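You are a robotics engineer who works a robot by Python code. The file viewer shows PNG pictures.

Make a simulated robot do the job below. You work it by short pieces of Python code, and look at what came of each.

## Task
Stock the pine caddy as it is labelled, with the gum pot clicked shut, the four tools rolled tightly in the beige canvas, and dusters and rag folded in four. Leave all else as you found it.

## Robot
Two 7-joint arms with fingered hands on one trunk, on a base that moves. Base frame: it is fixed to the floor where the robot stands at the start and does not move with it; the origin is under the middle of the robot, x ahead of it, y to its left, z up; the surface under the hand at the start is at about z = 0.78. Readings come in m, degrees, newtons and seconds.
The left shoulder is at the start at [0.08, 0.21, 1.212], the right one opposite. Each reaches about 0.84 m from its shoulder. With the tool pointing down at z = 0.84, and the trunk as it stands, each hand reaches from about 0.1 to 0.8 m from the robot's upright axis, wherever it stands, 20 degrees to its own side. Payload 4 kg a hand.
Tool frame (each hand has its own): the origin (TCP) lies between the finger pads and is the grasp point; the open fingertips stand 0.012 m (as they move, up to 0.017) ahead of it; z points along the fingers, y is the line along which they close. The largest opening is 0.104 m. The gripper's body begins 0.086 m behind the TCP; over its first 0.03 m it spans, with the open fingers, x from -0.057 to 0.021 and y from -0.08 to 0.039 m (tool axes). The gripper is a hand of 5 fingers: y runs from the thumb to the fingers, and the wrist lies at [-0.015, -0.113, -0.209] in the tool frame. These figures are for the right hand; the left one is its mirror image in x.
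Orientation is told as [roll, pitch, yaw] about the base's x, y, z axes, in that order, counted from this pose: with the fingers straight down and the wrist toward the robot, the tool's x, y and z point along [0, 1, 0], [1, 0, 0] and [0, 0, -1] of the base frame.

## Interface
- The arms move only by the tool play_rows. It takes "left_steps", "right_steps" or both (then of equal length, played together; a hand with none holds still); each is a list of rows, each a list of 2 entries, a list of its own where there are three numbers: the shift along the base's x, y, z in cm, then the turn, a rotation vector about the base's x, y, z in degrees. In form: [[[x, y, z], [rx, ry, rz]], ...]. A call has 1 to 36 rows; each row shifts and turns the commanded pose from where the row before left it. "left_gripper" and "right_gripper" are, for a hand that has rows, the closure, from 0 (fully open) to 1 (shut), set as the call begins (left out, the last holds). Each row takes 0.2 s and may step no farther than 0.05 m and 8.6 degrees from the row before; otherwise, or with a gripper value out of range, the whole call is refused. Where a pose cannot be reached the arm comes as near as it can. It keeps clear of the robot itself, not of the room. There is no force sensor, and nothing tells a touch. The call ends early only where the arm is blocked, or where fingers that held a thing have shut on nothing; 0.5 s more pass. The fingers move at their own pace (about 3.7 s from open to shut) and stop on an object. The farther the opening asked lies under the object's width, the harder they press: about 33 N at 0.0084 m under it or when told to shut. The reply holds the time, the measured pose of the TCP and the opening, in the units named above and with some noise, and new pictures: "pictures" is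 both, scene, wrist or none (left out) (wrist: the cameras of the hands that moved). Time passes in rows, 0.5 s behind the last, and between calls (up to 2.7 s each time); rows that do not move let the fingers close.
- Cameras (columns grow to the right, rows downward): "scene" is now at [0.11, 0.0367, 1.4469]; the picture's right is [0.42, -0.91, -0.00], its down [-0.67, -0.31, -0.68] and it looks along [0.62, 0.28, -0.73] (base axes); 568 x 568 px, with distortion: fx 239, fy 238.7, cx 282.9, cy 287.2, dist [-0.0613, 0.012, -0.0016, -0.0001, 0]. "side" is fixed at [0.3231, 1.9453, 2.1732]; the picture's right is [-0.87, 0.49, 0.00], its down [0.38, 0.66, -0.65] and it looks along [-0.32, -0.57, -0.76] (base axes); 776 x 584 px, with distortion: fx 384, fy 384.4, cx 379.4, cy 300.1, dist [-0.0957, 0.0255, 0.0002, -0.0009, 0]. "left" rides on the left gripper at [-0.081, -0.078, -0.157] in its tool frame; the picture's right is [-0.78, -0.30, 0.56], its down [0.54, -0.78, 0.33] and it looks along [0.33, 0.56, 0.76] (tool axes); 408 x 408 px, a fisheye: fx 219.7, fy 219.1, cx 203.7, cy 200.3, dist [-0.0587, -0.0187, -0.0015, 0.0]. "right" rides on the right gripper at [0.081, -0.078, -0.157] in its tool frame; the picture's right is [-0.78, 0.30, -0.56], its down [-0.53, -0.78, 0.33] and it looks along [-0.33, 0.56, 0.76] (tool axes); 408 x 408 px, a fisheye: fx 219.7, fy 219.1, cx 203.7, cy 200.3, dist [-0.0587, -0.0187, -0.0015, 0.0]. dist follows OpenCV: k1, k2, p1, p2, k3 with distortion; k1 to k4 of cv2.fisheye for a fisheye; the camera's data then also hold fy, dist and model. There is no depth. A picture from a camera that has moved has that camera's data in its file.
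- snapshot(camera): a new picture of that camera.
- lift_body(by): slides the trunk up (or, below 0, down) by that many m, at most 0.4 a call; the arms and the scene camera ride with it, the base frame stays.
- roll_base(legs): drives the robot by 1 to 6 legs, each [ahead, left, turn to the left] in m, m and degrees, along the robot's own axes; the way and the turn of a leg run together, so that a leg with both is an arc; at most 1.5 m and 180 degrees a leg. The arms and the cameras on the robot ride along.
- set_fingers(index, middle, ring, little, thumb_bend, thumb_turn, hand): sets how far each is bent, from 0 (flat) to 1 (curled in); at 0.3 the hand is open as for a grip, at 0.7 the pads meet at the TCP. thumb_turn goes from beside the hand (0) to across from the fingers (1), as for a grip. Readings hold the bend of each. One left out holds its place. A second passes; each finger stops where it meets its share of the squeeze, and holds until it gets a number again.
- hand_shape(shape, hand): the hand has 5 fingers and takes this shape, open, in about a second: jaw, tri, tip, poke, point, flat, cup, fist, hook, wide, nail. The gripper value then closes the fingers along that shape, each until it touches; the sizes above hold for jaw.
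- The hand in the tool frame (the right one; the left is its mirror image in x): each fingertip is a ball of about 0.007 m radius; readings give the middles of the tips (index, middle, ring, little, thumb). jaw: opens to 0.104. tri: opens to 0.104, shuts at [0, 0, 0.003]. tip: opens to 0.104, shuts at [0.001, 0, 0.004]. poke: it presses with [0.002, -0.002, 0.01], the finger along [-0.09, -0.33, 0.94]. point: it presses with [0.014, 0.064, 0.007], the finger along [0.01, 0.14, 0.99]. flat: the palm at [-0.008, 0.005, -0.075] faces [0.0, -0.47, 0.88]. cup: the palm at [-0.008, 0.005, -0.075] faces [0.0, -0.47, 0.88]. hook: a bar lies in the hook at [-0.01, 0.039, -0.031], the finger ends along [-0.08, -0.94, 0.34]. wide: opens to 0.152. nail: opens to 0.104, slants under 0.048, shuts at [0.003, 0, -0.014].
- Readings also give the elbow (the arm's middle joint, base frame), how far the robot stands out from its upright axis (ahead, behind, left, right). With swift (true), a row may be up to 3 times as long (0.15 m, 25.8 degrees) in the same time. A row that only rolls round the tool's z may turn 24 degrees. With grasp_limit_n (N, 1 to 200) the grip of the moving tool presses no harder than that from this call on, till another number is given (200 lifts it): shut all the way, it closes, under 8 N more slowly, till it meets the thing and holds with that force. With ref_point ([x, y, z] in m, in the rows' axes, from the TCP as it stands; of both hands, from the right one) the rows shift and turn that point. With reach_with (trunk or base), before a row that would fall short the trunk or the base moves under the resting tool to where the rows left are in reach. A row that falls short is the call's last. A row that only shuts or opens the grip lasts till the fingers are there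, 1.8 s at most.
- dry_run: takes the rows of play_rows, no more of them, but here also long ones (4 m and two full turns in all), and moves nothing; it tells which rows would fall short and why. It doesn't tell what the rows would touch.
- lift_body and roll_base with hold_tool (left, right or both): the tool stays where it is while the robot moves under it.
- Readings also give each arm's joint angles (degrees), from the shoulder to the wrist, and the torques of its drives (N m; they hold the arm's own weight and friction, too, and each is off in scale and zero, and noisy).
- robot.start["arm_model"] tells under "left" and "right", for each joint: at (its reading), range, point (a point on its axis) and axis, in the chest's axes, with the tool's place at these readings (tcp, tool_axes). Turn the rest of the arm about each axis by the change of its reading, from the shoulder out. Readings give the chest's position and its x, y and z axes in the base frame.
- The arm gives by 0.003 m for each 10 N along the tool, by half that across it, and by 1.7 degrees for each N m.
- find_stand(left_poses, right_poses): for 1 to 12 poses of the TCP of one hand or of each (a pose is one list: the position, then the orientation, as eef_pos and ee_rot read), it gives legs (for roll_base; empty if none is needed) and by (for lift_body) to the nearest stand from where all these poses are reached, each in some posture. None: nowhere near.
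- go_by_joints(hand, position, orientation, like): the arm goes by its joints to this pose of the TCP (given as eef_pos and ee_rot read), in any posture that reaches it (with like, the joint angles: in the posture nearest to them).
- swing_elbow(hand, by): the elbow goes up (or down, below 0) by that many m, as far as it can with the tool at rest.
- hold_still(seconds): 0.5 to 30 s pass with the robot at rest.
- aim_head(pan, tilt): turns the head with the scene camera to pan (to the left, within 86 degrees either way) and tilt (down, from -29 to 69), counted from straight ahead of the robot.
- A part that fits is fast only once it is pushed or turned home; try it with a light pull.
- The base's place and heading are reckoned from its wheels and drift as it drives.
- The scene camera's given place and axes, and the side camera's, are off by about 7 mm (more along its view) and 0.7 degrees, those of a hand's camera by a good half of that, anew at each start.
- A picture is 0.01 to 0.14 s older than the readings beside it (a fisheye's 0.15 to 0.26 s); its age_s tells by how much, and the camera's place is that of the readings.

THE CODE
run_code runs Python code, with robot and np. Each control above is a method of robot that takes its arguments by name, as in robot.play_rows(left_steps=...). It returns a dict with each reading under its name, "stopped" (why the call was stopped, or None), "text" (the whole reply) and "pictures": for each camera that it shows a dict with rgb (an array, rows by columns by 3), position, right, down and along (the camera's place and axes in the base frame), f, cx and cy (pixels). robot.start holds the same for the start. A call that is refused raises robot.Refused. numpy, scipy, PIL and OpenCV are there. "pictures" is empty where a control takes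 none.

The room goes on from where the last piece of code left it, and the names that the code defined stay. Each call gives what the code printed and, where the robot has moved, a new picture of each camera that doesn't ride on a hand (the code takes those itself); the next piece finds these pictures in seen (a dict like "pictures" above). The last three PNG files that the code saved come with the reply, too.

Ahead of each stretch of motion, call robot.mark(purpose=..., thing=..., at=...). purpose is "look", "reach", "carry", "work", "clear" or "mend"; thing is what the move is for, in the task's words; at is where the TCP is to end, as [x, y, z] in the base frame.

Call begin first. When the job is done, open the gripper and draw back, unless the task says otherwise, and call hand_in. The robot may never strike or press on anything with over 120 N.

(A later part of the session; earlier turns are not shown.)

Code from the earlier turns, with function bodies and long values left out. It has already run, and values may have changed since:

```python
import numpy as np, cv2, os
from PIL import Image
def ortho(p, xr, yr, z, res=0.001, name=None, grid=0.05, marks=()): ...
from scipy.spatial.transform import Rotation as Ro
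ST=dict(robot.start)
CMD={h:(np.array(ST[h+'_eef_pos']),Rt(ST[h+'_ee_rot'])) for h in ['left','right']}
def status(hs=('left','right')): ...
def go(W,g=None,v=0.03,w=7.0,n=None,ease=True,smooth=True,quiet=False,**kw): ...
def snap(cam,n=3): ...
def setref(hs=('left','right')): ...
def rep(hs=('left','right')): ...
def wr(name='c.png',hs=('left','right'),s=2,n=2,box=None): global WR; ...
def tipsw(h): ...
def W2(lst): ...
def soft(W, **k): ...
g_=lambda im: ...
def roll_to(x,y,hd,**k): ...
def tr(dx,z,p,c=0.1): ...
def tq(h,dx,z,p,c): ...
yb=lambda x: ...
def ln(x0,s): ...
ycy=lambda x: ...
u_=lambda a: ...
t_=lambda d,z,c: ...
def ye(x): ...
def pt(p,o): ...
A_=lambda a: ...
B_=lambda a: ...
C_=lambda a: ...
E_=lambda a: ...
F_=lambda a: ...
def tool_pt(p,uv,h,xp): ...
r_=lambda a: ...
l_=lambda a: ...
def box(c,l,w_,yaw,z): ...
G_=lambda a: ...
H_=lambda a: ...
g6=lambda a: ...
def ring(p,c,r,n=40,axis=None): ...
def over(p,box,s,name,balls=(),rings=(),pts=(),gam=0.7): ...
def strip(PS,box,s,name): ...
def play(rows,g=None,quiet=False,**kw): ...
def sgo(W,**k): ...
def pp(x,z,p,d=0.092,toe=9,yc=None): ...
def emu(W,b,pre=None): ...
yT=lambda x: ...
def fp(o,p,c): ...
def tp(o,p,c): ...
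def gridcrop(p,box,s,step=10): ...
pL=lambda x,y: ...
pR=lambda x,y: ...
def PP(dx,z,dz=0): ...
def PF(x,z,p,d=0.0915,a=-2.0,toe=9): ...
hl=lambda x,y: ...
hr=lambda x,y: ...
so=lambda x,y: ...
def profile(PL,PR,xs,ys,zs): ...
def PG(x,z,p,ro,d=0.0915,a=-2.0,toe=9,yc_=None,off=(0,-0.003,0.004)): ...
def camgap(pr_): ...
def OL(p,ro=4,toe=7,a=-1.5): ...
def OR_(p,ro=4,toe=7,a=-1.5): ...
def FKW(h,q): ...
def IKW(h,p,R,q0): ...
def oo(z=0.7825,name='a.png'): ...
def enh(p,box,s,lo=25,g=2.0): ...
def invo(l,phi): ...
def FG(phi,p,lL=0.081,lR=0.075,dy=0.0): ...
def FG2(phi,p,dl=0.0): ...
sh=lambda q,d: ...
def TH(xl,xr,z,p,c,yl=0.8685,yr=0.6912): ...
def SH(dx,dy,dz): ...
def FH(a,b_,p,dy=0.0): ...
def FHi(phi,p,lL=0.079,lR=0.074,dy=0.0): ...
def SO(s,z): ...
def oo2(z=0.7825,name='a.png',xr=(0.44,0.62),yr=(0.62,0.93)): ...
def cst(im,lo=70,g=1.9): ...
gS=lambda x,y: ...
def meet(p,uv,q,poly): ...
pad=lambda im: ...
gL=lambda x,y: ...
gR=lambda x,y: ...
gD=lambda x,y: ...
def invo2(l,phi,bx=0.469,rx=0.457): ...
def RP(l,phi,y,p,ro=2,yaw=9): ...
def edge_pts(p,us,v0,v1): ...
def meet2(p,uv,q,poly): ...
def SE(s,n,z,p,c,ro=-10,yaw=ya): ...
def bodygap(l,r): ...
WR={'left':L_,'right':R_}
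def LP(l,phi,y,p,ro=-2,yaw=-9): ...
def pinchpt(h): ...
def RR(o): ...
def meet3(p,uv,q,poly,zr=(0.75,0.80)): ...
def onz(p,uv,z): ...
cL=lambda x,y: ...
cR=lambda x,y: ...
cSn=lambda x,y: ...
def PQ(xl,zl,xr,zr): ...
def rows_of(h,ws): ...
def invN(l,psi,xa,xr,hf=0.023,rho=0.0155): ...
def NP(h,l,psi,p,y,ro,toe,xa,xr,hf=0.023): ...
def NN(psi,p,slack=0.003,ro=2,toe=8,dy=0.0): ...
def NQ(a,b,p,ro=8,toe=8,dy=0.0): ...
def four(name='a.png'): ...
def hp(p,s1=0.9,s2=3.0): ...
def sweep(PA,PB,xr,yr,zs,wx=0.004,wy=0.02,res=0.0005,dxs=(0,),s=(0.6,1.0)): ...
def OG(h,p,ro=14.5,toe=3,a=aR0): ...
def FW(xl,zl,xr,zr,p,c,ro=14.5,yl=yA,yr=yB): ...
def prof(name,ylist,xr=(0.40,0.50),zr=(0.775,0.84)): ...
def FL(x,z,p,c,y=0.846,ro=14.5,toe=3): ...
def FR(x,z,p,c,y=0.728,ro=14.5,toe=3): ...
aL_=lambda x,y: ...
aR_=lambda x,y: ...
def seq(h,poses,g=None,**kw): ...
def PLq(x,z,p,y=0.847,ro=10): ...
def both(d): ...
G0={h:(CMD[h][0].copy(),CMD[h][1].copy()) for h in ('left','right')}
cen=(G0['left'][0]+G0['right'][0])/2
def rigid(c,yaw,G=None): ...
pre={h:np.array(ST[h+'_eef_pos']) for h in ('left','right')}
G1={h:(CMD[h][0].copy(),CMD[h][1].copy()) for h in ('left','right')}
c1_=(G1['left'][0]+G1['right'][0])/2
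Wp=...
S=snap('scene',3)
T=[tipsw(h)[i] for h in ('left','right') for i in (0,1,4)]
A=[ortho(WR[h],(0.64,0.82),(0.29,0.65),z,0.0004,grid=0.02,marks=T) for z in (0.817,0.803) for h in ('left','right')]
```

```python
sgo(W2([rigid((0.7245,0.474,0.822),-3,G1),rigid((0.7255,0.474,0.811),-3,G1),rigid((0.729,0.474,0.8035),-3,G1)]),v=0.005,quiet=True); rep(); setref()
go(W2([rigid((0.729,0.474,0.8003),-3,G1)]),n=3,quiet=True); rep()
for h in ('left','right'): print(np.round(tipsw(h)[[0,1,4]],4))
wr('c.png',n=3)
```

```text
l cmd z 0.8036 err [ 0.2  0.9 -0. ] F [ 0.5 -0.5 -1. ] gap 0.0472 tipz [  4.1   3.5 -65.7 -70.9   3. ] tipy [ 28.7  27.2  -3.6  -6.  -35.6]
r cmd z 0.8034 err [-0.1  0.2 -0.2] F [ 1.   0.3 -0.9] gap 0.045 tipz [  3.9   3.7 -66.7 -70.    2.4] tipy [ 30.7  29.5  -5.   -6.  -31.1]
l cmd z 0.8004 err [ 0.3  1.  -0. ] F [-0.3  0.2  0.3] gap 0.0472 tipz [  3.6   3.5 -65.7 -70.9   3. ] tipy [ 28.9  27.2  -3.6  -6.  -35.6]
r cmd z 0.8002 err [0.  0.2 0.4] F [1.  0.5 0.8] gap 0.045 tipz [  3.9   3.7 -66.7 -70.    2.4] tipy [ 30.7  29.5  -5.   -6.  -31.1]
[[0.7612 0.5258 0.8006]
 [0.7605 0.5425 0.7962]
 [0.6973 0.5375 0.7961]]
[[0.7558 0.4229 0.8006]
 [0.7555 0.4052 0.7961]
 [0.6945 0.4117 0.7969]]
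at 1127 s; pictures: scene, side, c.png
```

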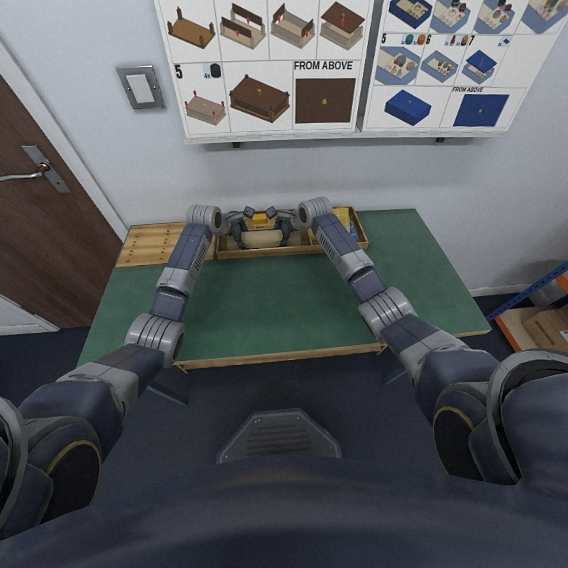

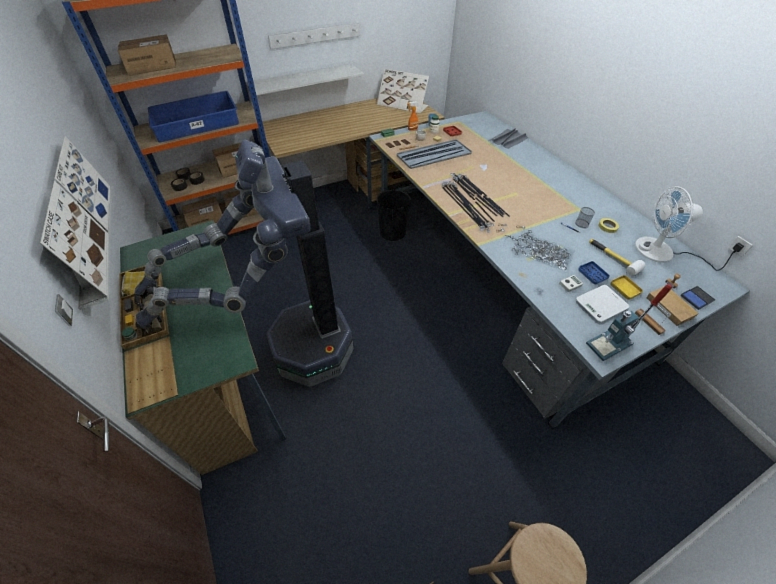

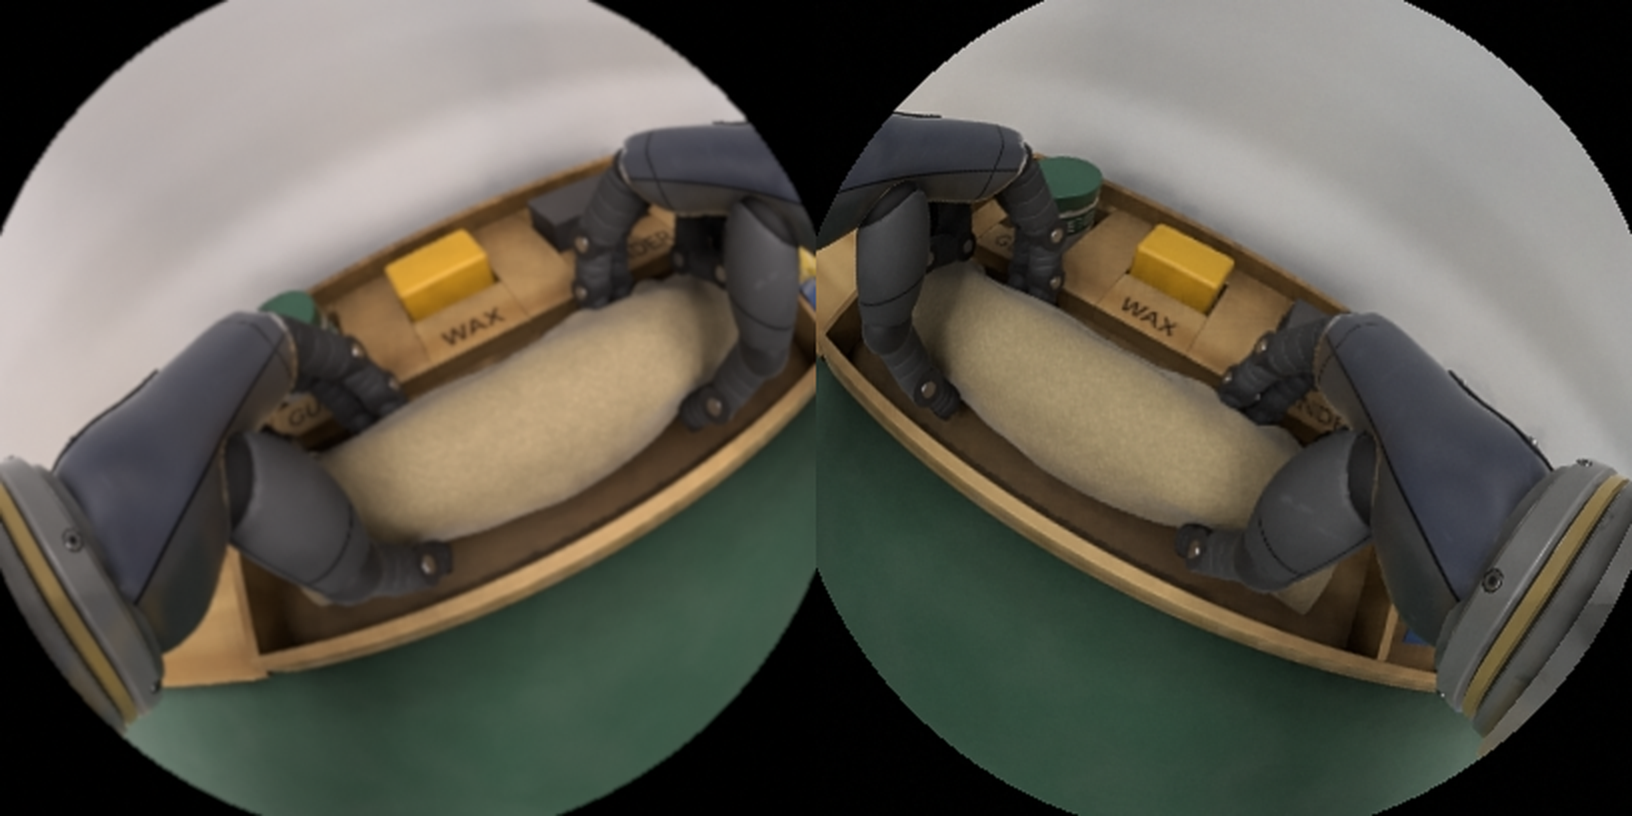

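```python
go(W2([rigid((0.729,0.474,0.7978),-3,G1)]),n=2,quiet=True); rep()
for h in ('left','right'): print(np.round(tipsw(h)[[0,1,4]],4))
wr('c.png',n=5); prof('a.png',(0.44,0.46,0.48,0.51),xr=(0.675,0.775),zr=(0.785,0.85))
A=[ortho(WR[h],(0.64,0.82),(0.29,0.65),0.803,0.0004,grid=0.02,marks=[tipsw(k)[i] for k in ('left','right') for i in (0,1,4)]) for h in ('left','right')]
Image.fromarray(g_(np.hstack(A))).save('b.png')
```

```text
l cmd z 0.7979 err [-0.1  0.8  1.7] F [-0.5 -0.   3.5] gap 0.0472 tipz [  4.    3.5 -65.7 -70.9   3. ] tipy [ 29.   27.2  -3.6  -6.  -35.6]
r cmd z 0.7976 err [ 0.2 -0.2  2.3] F [-1.  -0.4  4. ] gap 0.0454 tipz [  3.9   3.7 -66.7 -70.    2.4] tipy [ 30.7  29.5  -5.   -6.  -31.1]
[[0.7609 0.5258 0.7993]
 [0.7601 0.5423 0.7954]
 [0.6969 0.5373 0.7953]]
[[0.756  0.4225 0.7999]
 [0.7557 0.4048 0.7954]
 [0.6947 0.4113 0.7962]]
at 1130 s; pictures: scene, side, c.png, a.png, b.png
```

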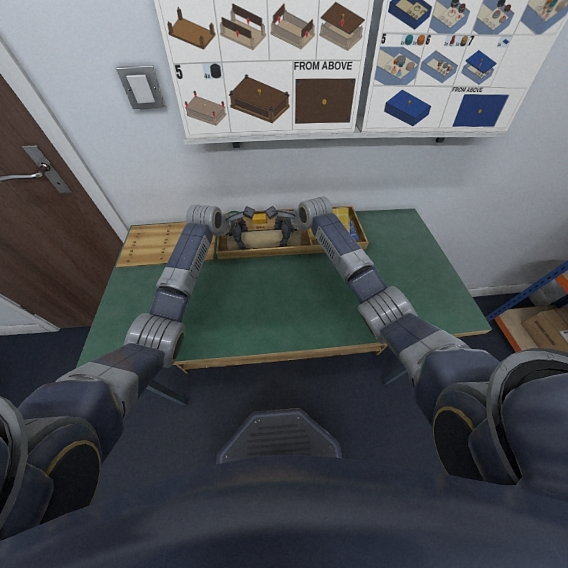

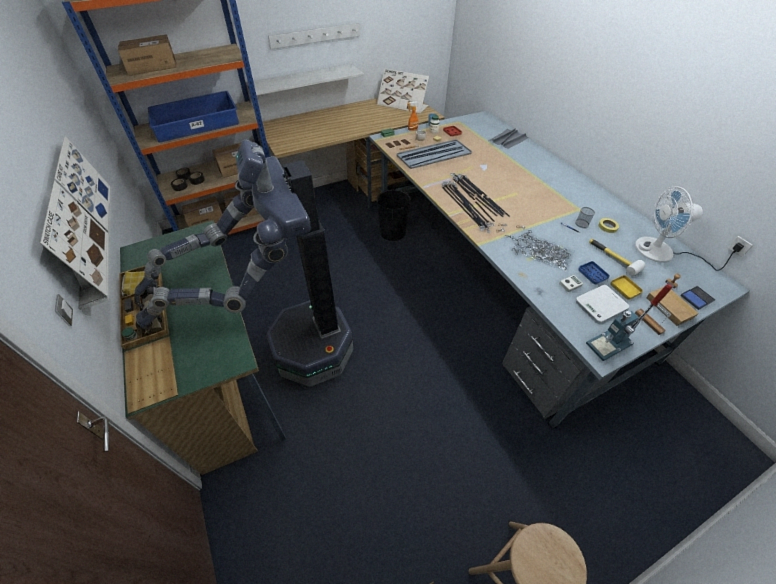

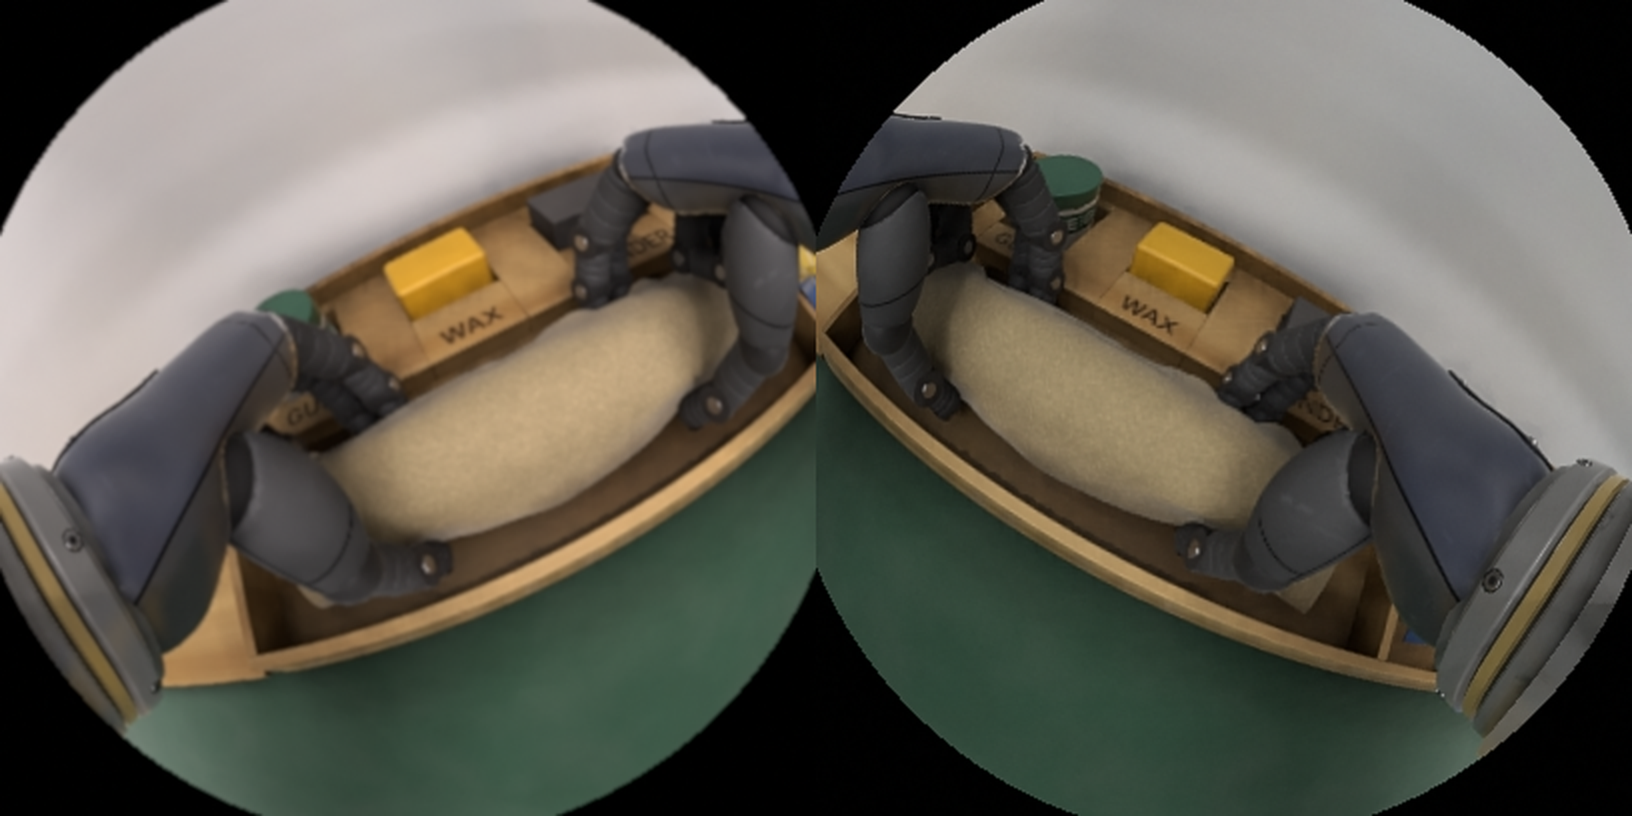

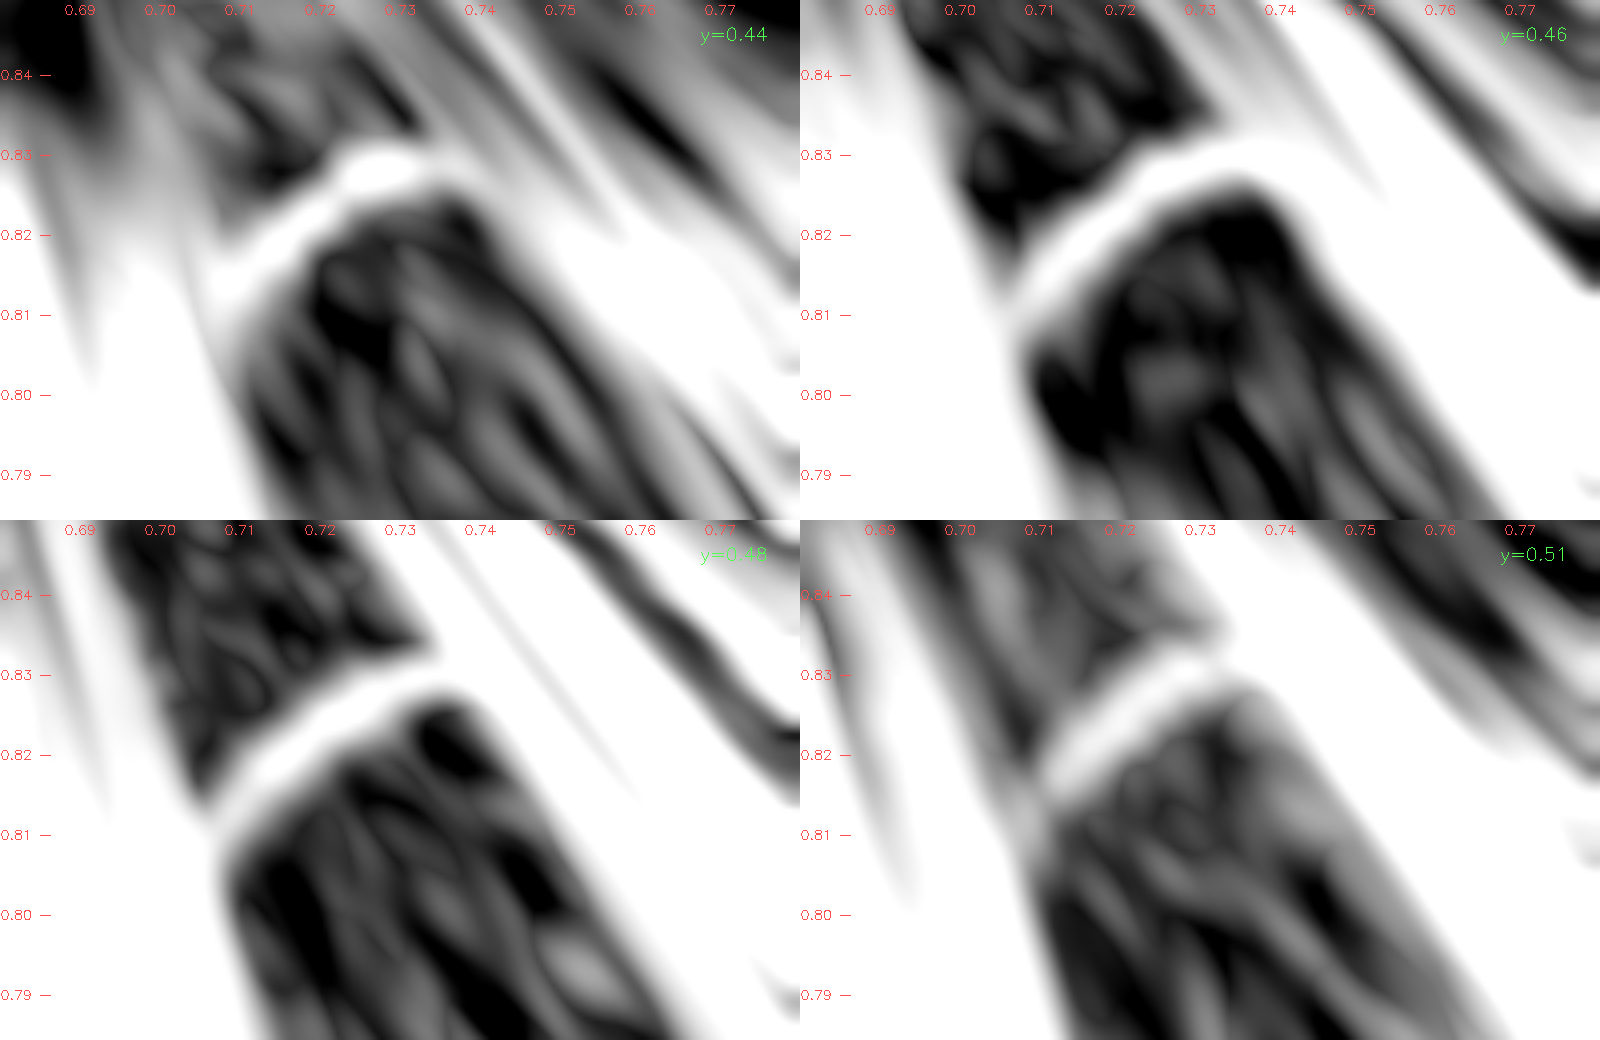

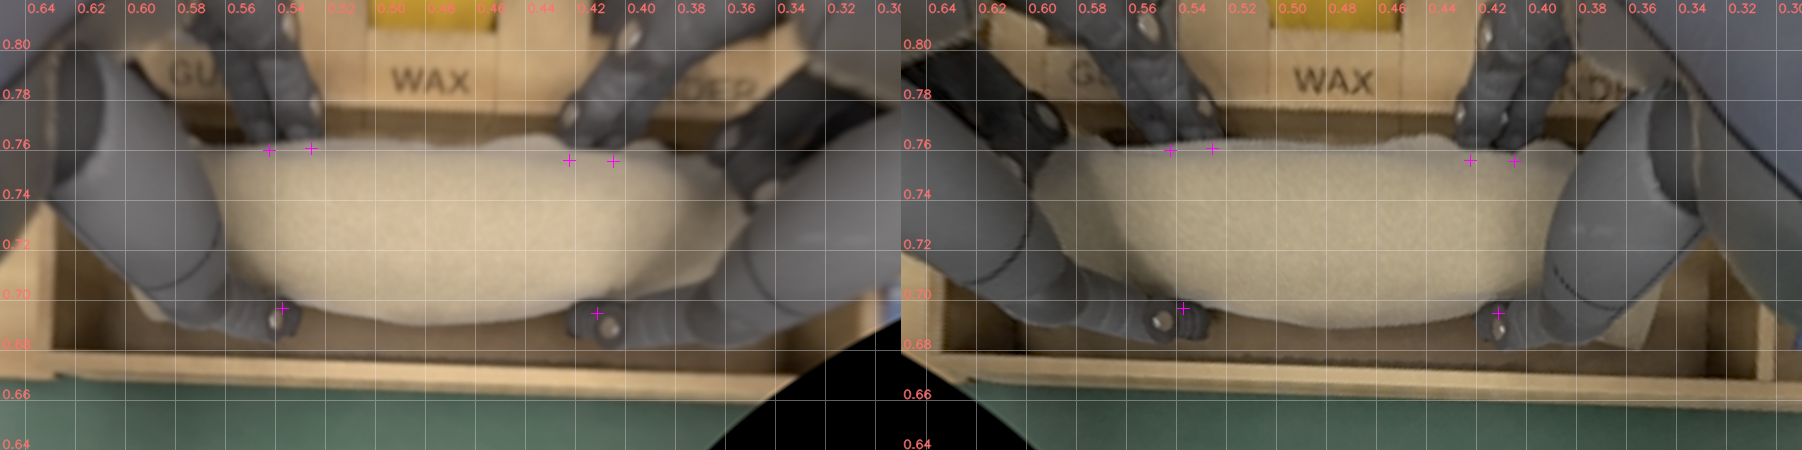

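```python
robot.mark(purpose='clear',thing='tool roll',at=[0.732,0.536,0.85])
Pl,Pr=rigid((0.729,0.474,0.8005),-3,G1)
Pl=(Pl[0]+np.array([-0.003,0,0]),Pl[1]); Pr=(Pr[0]+np.array([-0.001,0,0]),Pr[1])
soft(W2([(Pl,Pr)]),g={'left':0.445,'right':0.445},n=3,ease=False,quiet=True); rep()
for h in ('left','right'): print(np.round(tipsw(h)[[0,1,4]],4))
def sh(d): return ((Pl[0]+np.array(d),Pl[1]),(Pr[0]+np.array(d),Pr[1]))
soft(W2([sh([0,0,0.01]),sh([0.002,0,0.022]),sh([0.003,0,0.05])]),v=0.006,quiet=True); rep()
wr('c.png',n=6); prof('a.png',(0.42,0.455,0.49,0.525),xr=(0.675,0.775),zr=(0.785,0.85)); S=snap('scene',4)
A=[ortho(WR[h],(0.64,0.82),(0.29,0.65),0.803,0.0004,grid=0.02) for h in ('left','right')]
Image.fromarray(g_(np.vstack([np.hstack(A),np.hstack([ortho(S,(0.64,0.82),(0.29,0.65),0.803,0.0004,grid=0.02),ortho(snap('side',4),(0.64,0.82),(0.29,0.65),0.803,0.0004,grid=0.02)])]))).save('b.png')
```

```text
l cmd z 0.8006 err [-0.3  0.6 -1. ] F [-0.6 -1.4  2. ] gap 0.0583 tipz [  4.7   4.1 -57.  -63.4   3.1] tipy [ 36.7  36.2  -6.8  -8.4 -37.3]
r cmd z 0.8004 err [-0.3  0.5 -0.2] F [-0.7  1.1  2.7] gap 0.0587 tipz [  3.8   4.1 -56.4 -63.2   3.3] tipy [ 35.2  35.7  -6.7  -8.6 -38.6]
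[[0.7654 0.5253 0.7989]
 [0.766  0.5427 0.7949]
 [0.6921 0.5379 0.7952]]
[[0.7589 0.4241 0.8004]
 [0.7604 0.4062 0.7955]
 [0.6857 0.4124 0.7954]]
l cmd z 0.8507 err [ 0.1  0.5 -0.8] F [ 0.6 -2.   0.2] gap 0.059 tipz [  4.7   4.1 -54.8 -62.3   3.1] tipy [ 36.7  36.2  -6.5  -8.1 -37.3]
r cmd z 0.8504 err [ 0.3  0.7 -0.7] F [0.2 1.7 0.7] gap 0.0594 tipz [  3.8   4.1 -55.  -62.    3.2] tipy [ 35.2  35.7  -7.1  -8.4 -36.7]
at 1134 s; pictures: scene, side, c.png, a.png, b.png
```

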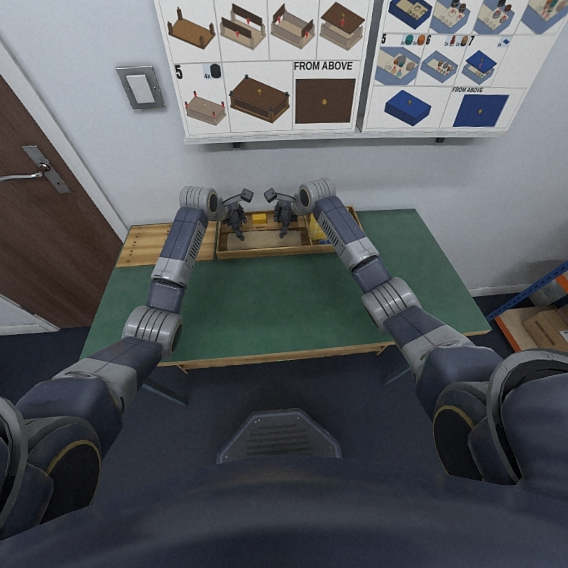

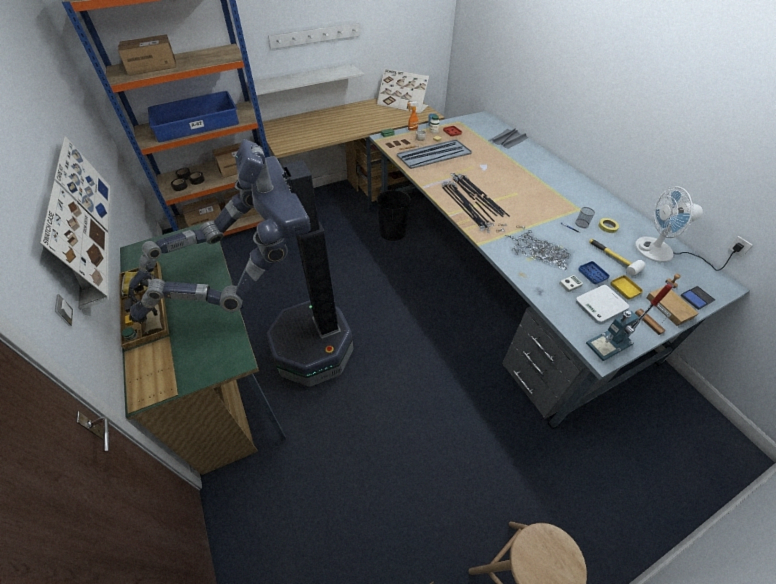

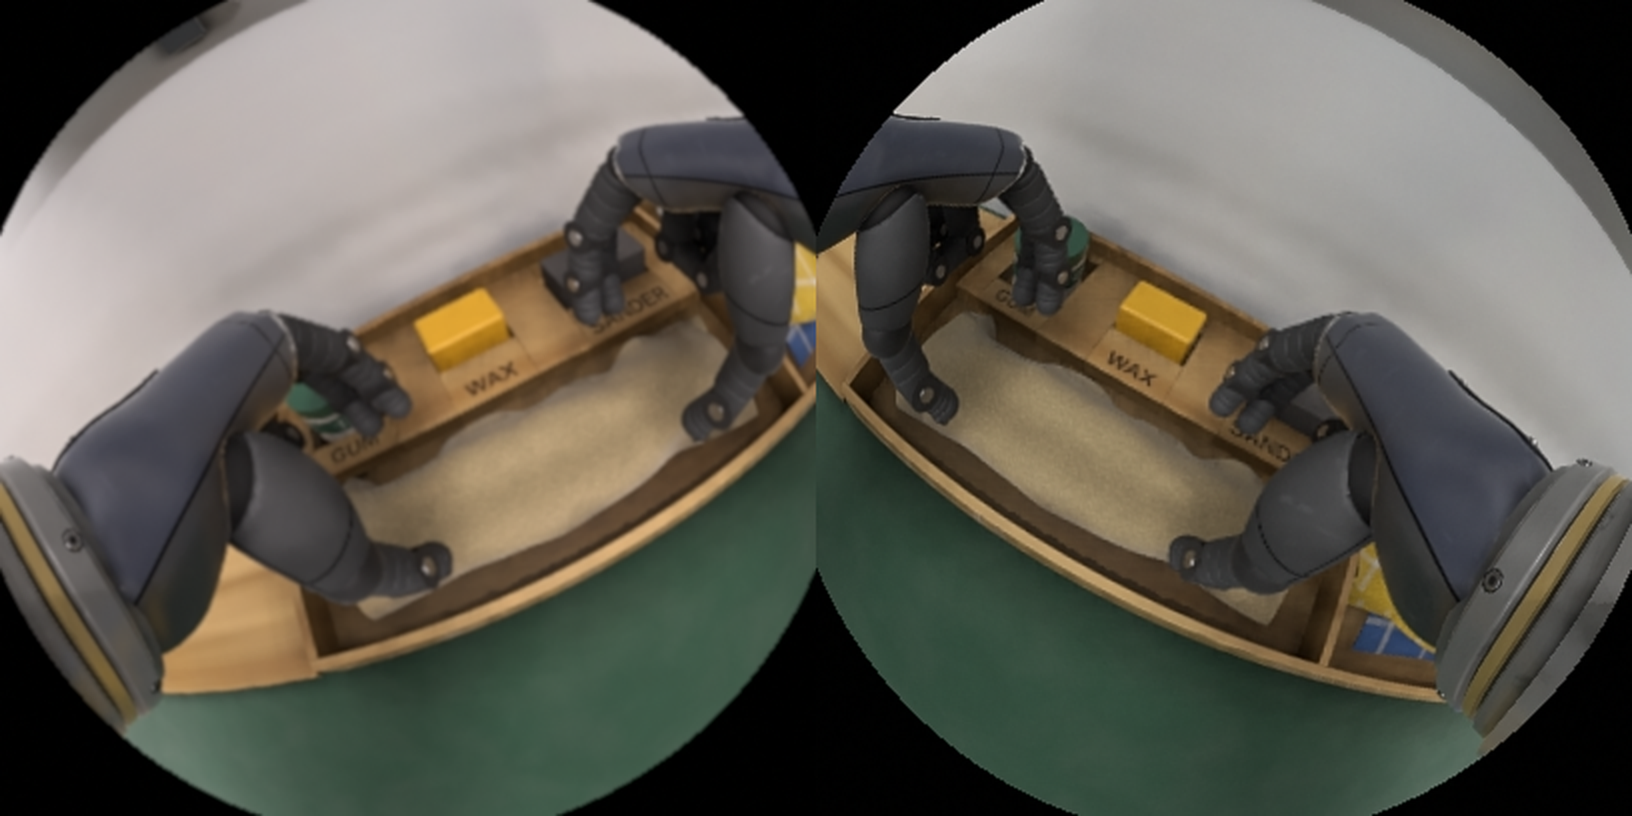

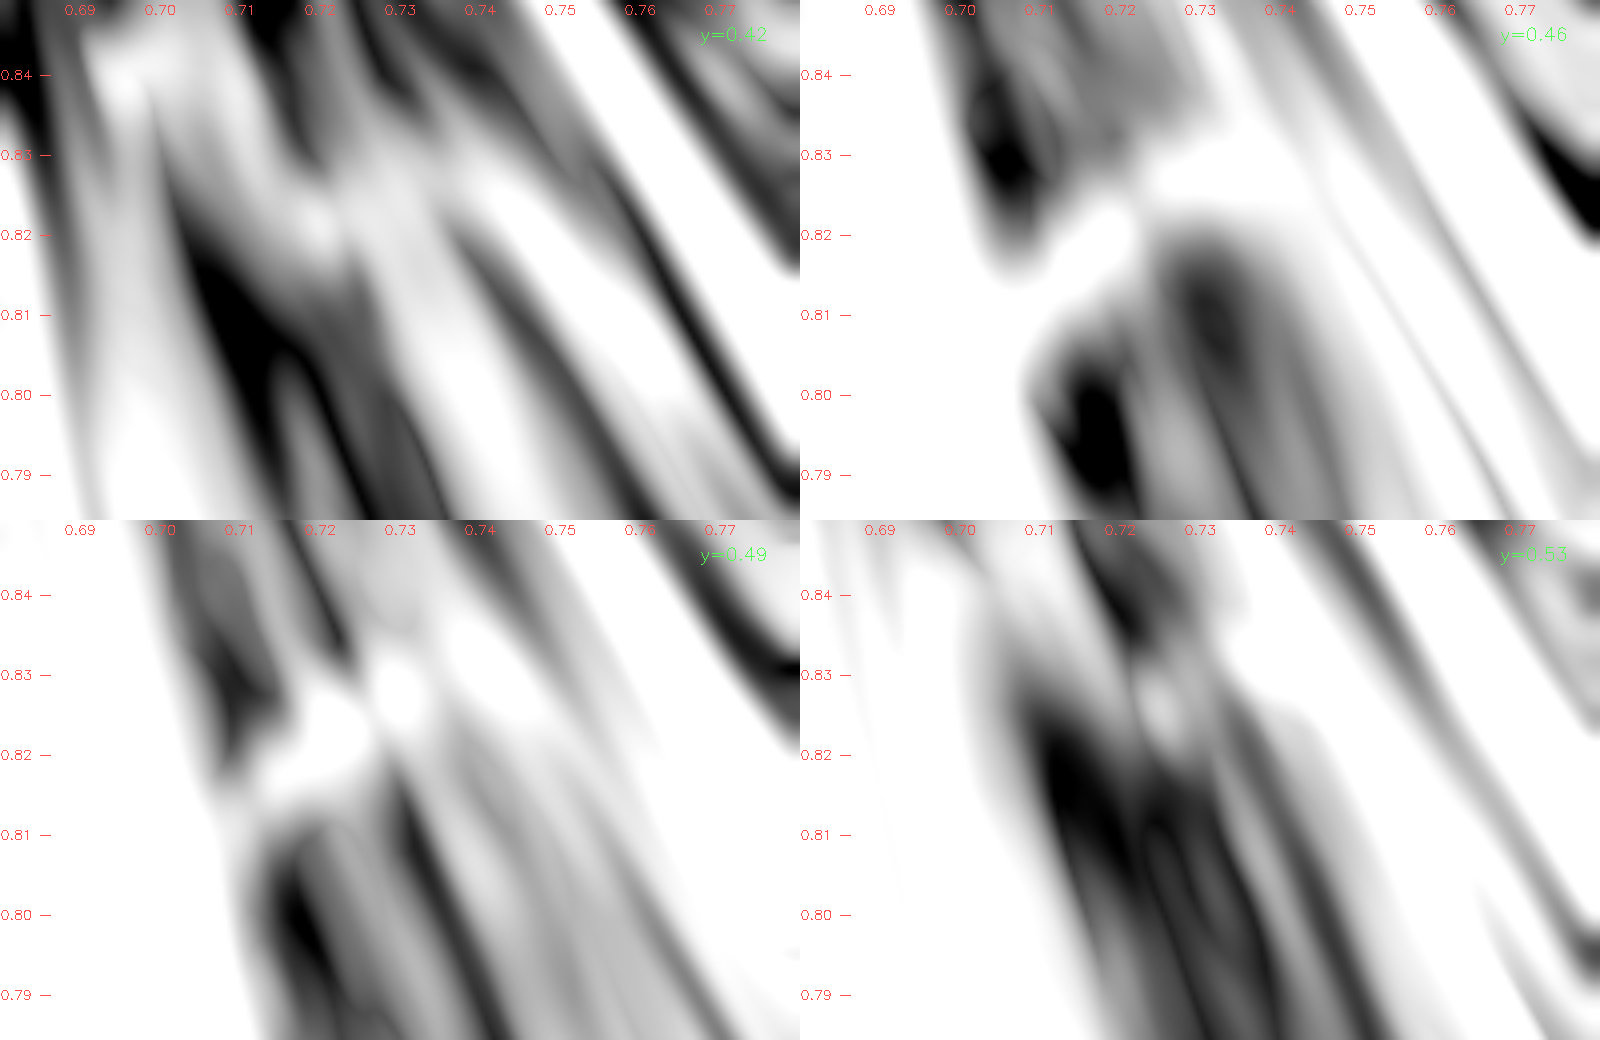

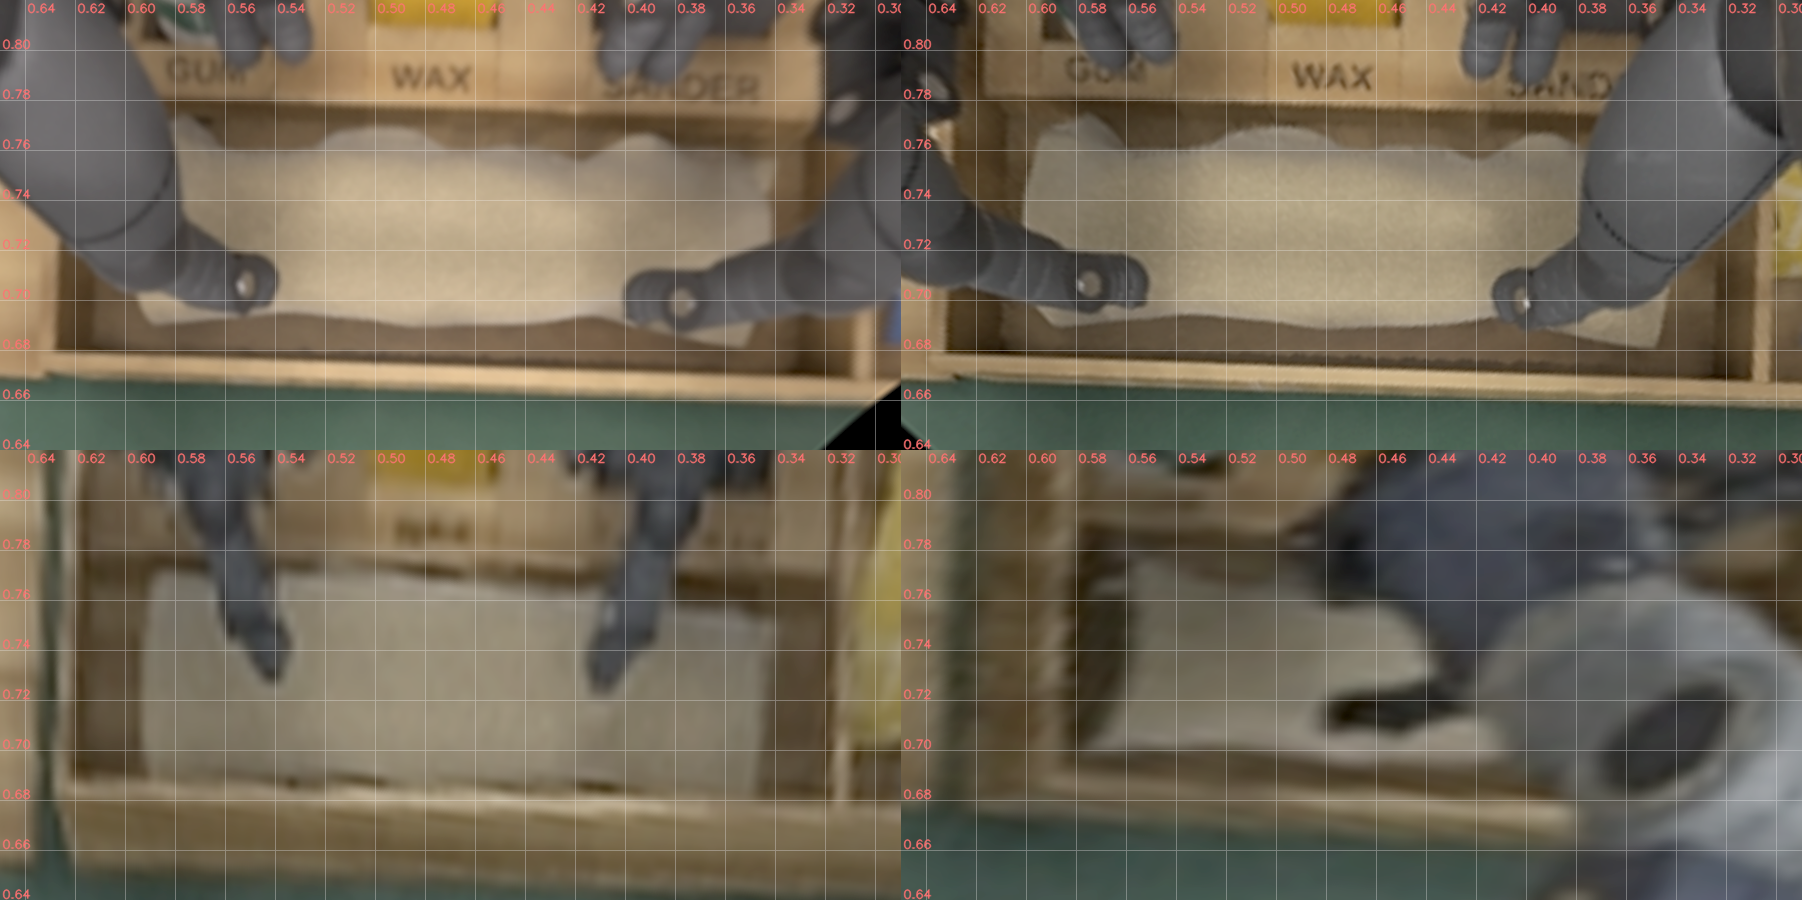

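```python
status()
```

```text
left pos [0.7326, 0.5367, 0.8499] rot [-14.8, -2.5, -3.1] gap 0.059 err mm [ 0.1  0.5 -0.8] q [2.0, 53.1, -21.0, 55.8, 18.6, -64.3, 20.6] tq [-0.19, 15.74, 1.76, 6.28, 0.05, 0.89, -0.01]
right pos [0.7278, 0.4125, 0.8497] rot [14.7, -2.7, 2.4] gap 0.0594 err mm [ 0.3  0.7 -0.7] q [6.0, 57.7, -35.5, 52.1, 31.0, -60.2, 20.9] tq [-0.21, 15.62, 2.44, 5.23, 0.04, 0.87, -0.03]
at 1134 s; pictures: none, as the robot has not moved
```

```python
wr('c.png',n=3)
p=snap('scene',3); Image.fromarray(p['rgb']).resize((1136,1136),Image.LANCZOS).save('s.png')
q=snap('side',3); Image.fromarray(q['rgb']).resize((1552,1168),Image.LANCZOS).save('d.png')
```

```text
at 1134 s; pictures: c.png, s.png, d.png
```

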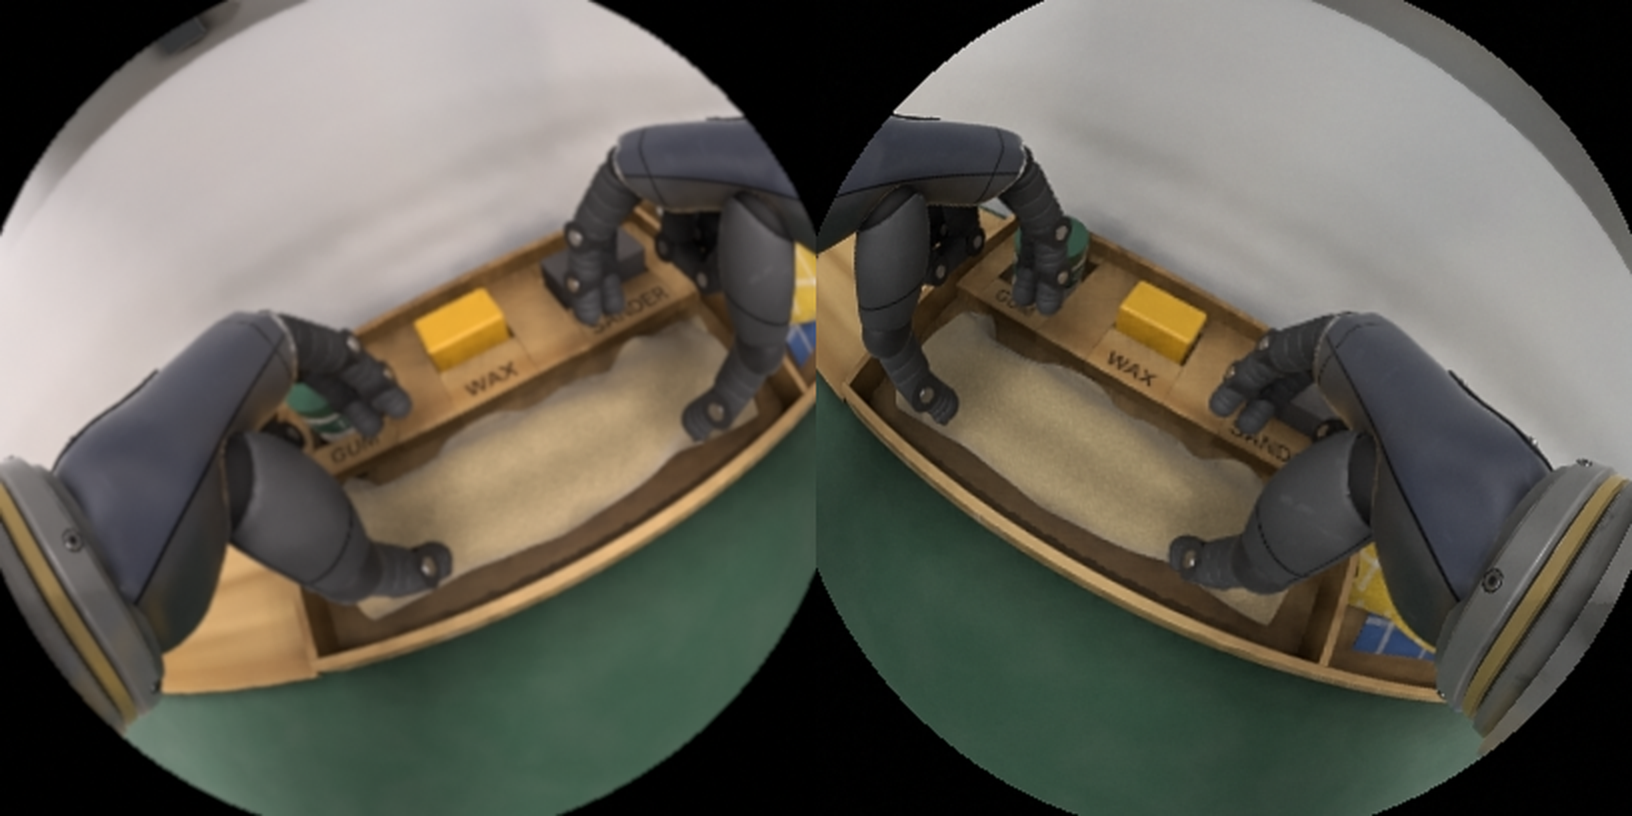

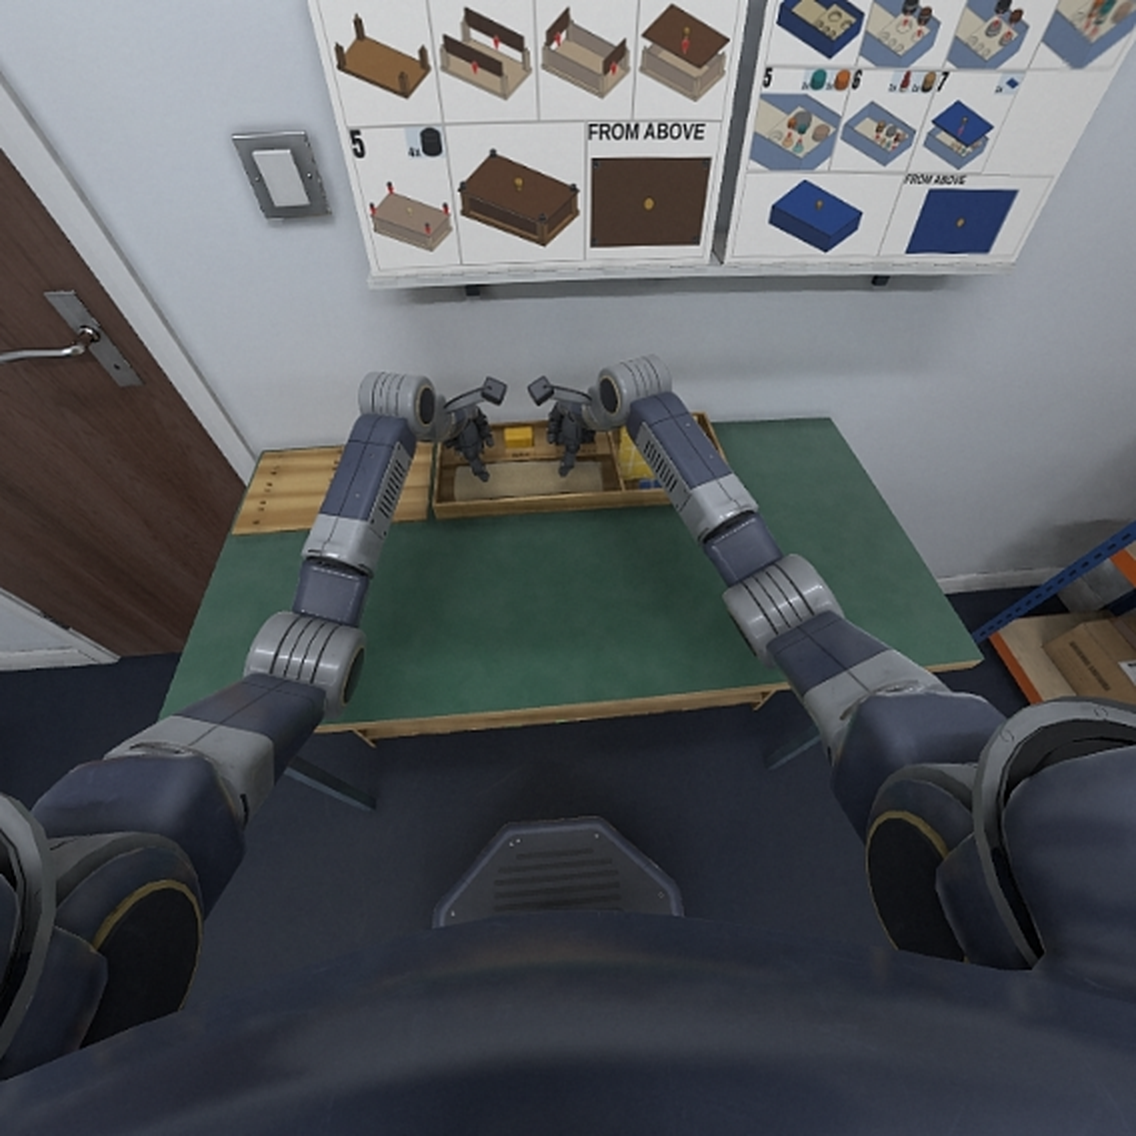

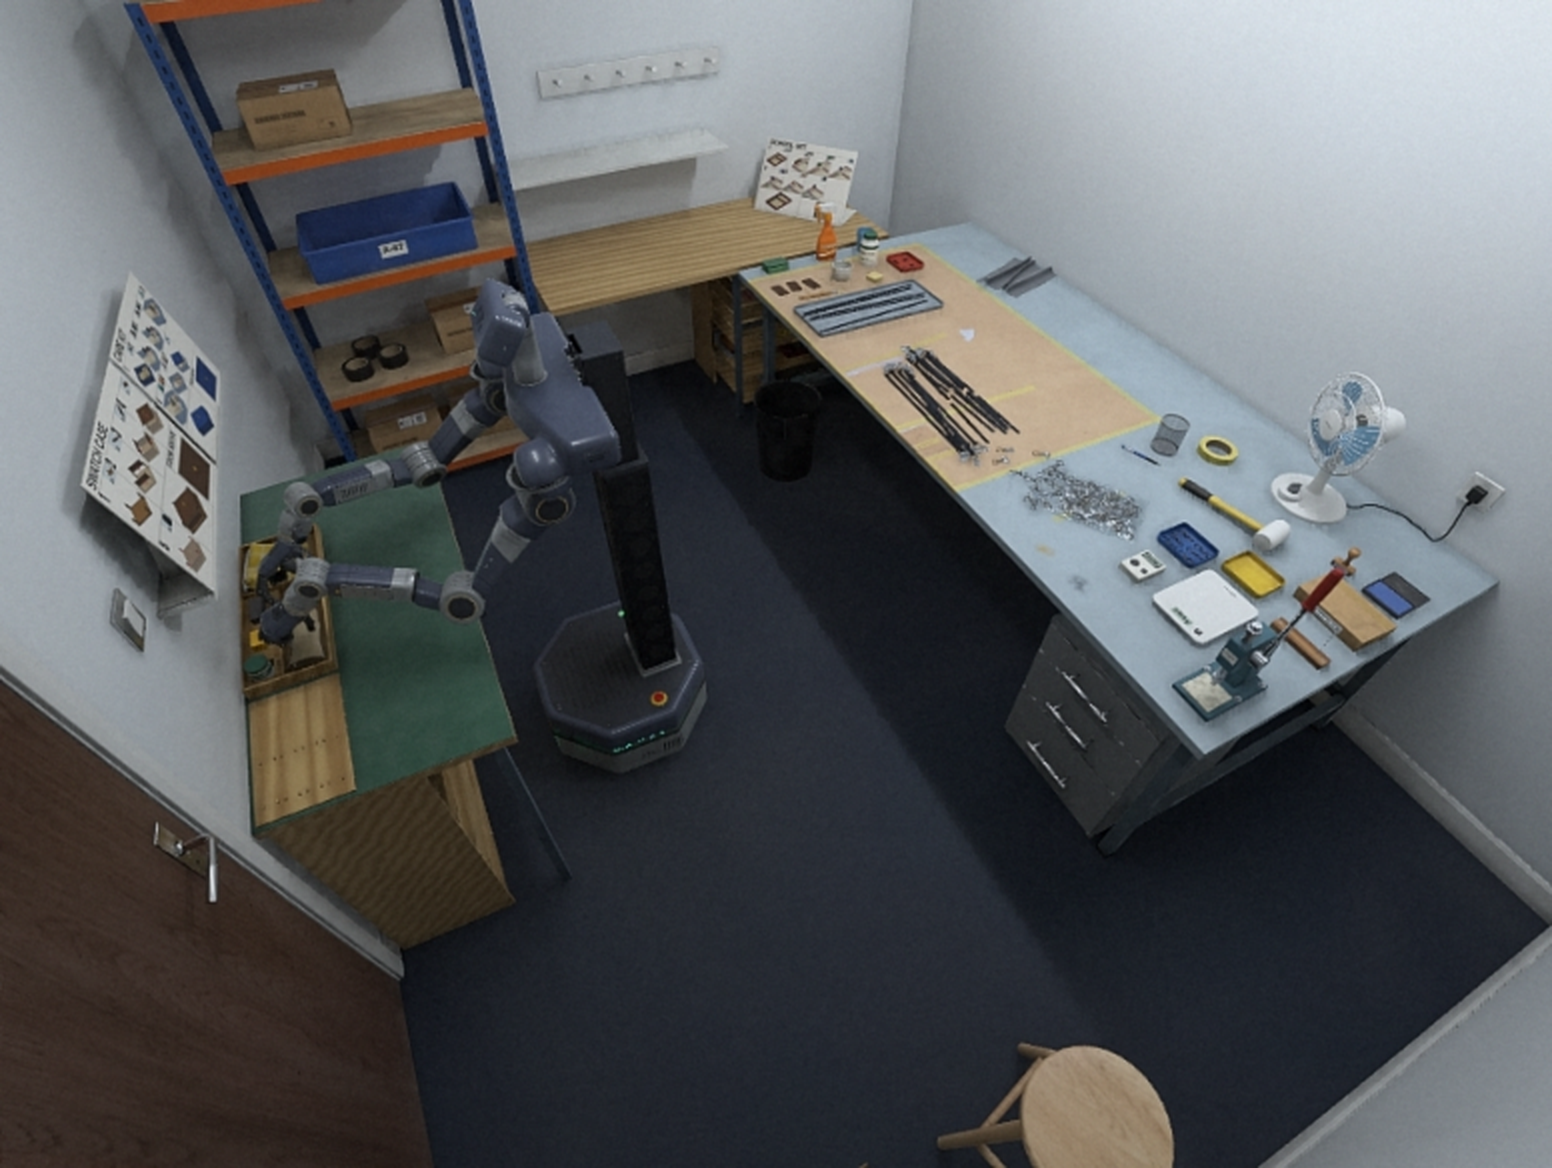

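```python
wr('c.png',n=6,s=3,box=(60,100,408,360))
prof('p.png',[0.38,0.41,0.44,0.47],xr=(0.66,0.79),zr=(0.78,0.84))
prof('p2.png',[0.50,0.53,0.56,0.58],xr=(0.66,0.79),zr=(0.78,0.84))
```

```text
at 1134 s; pictures: none, as the robot has not moved
```

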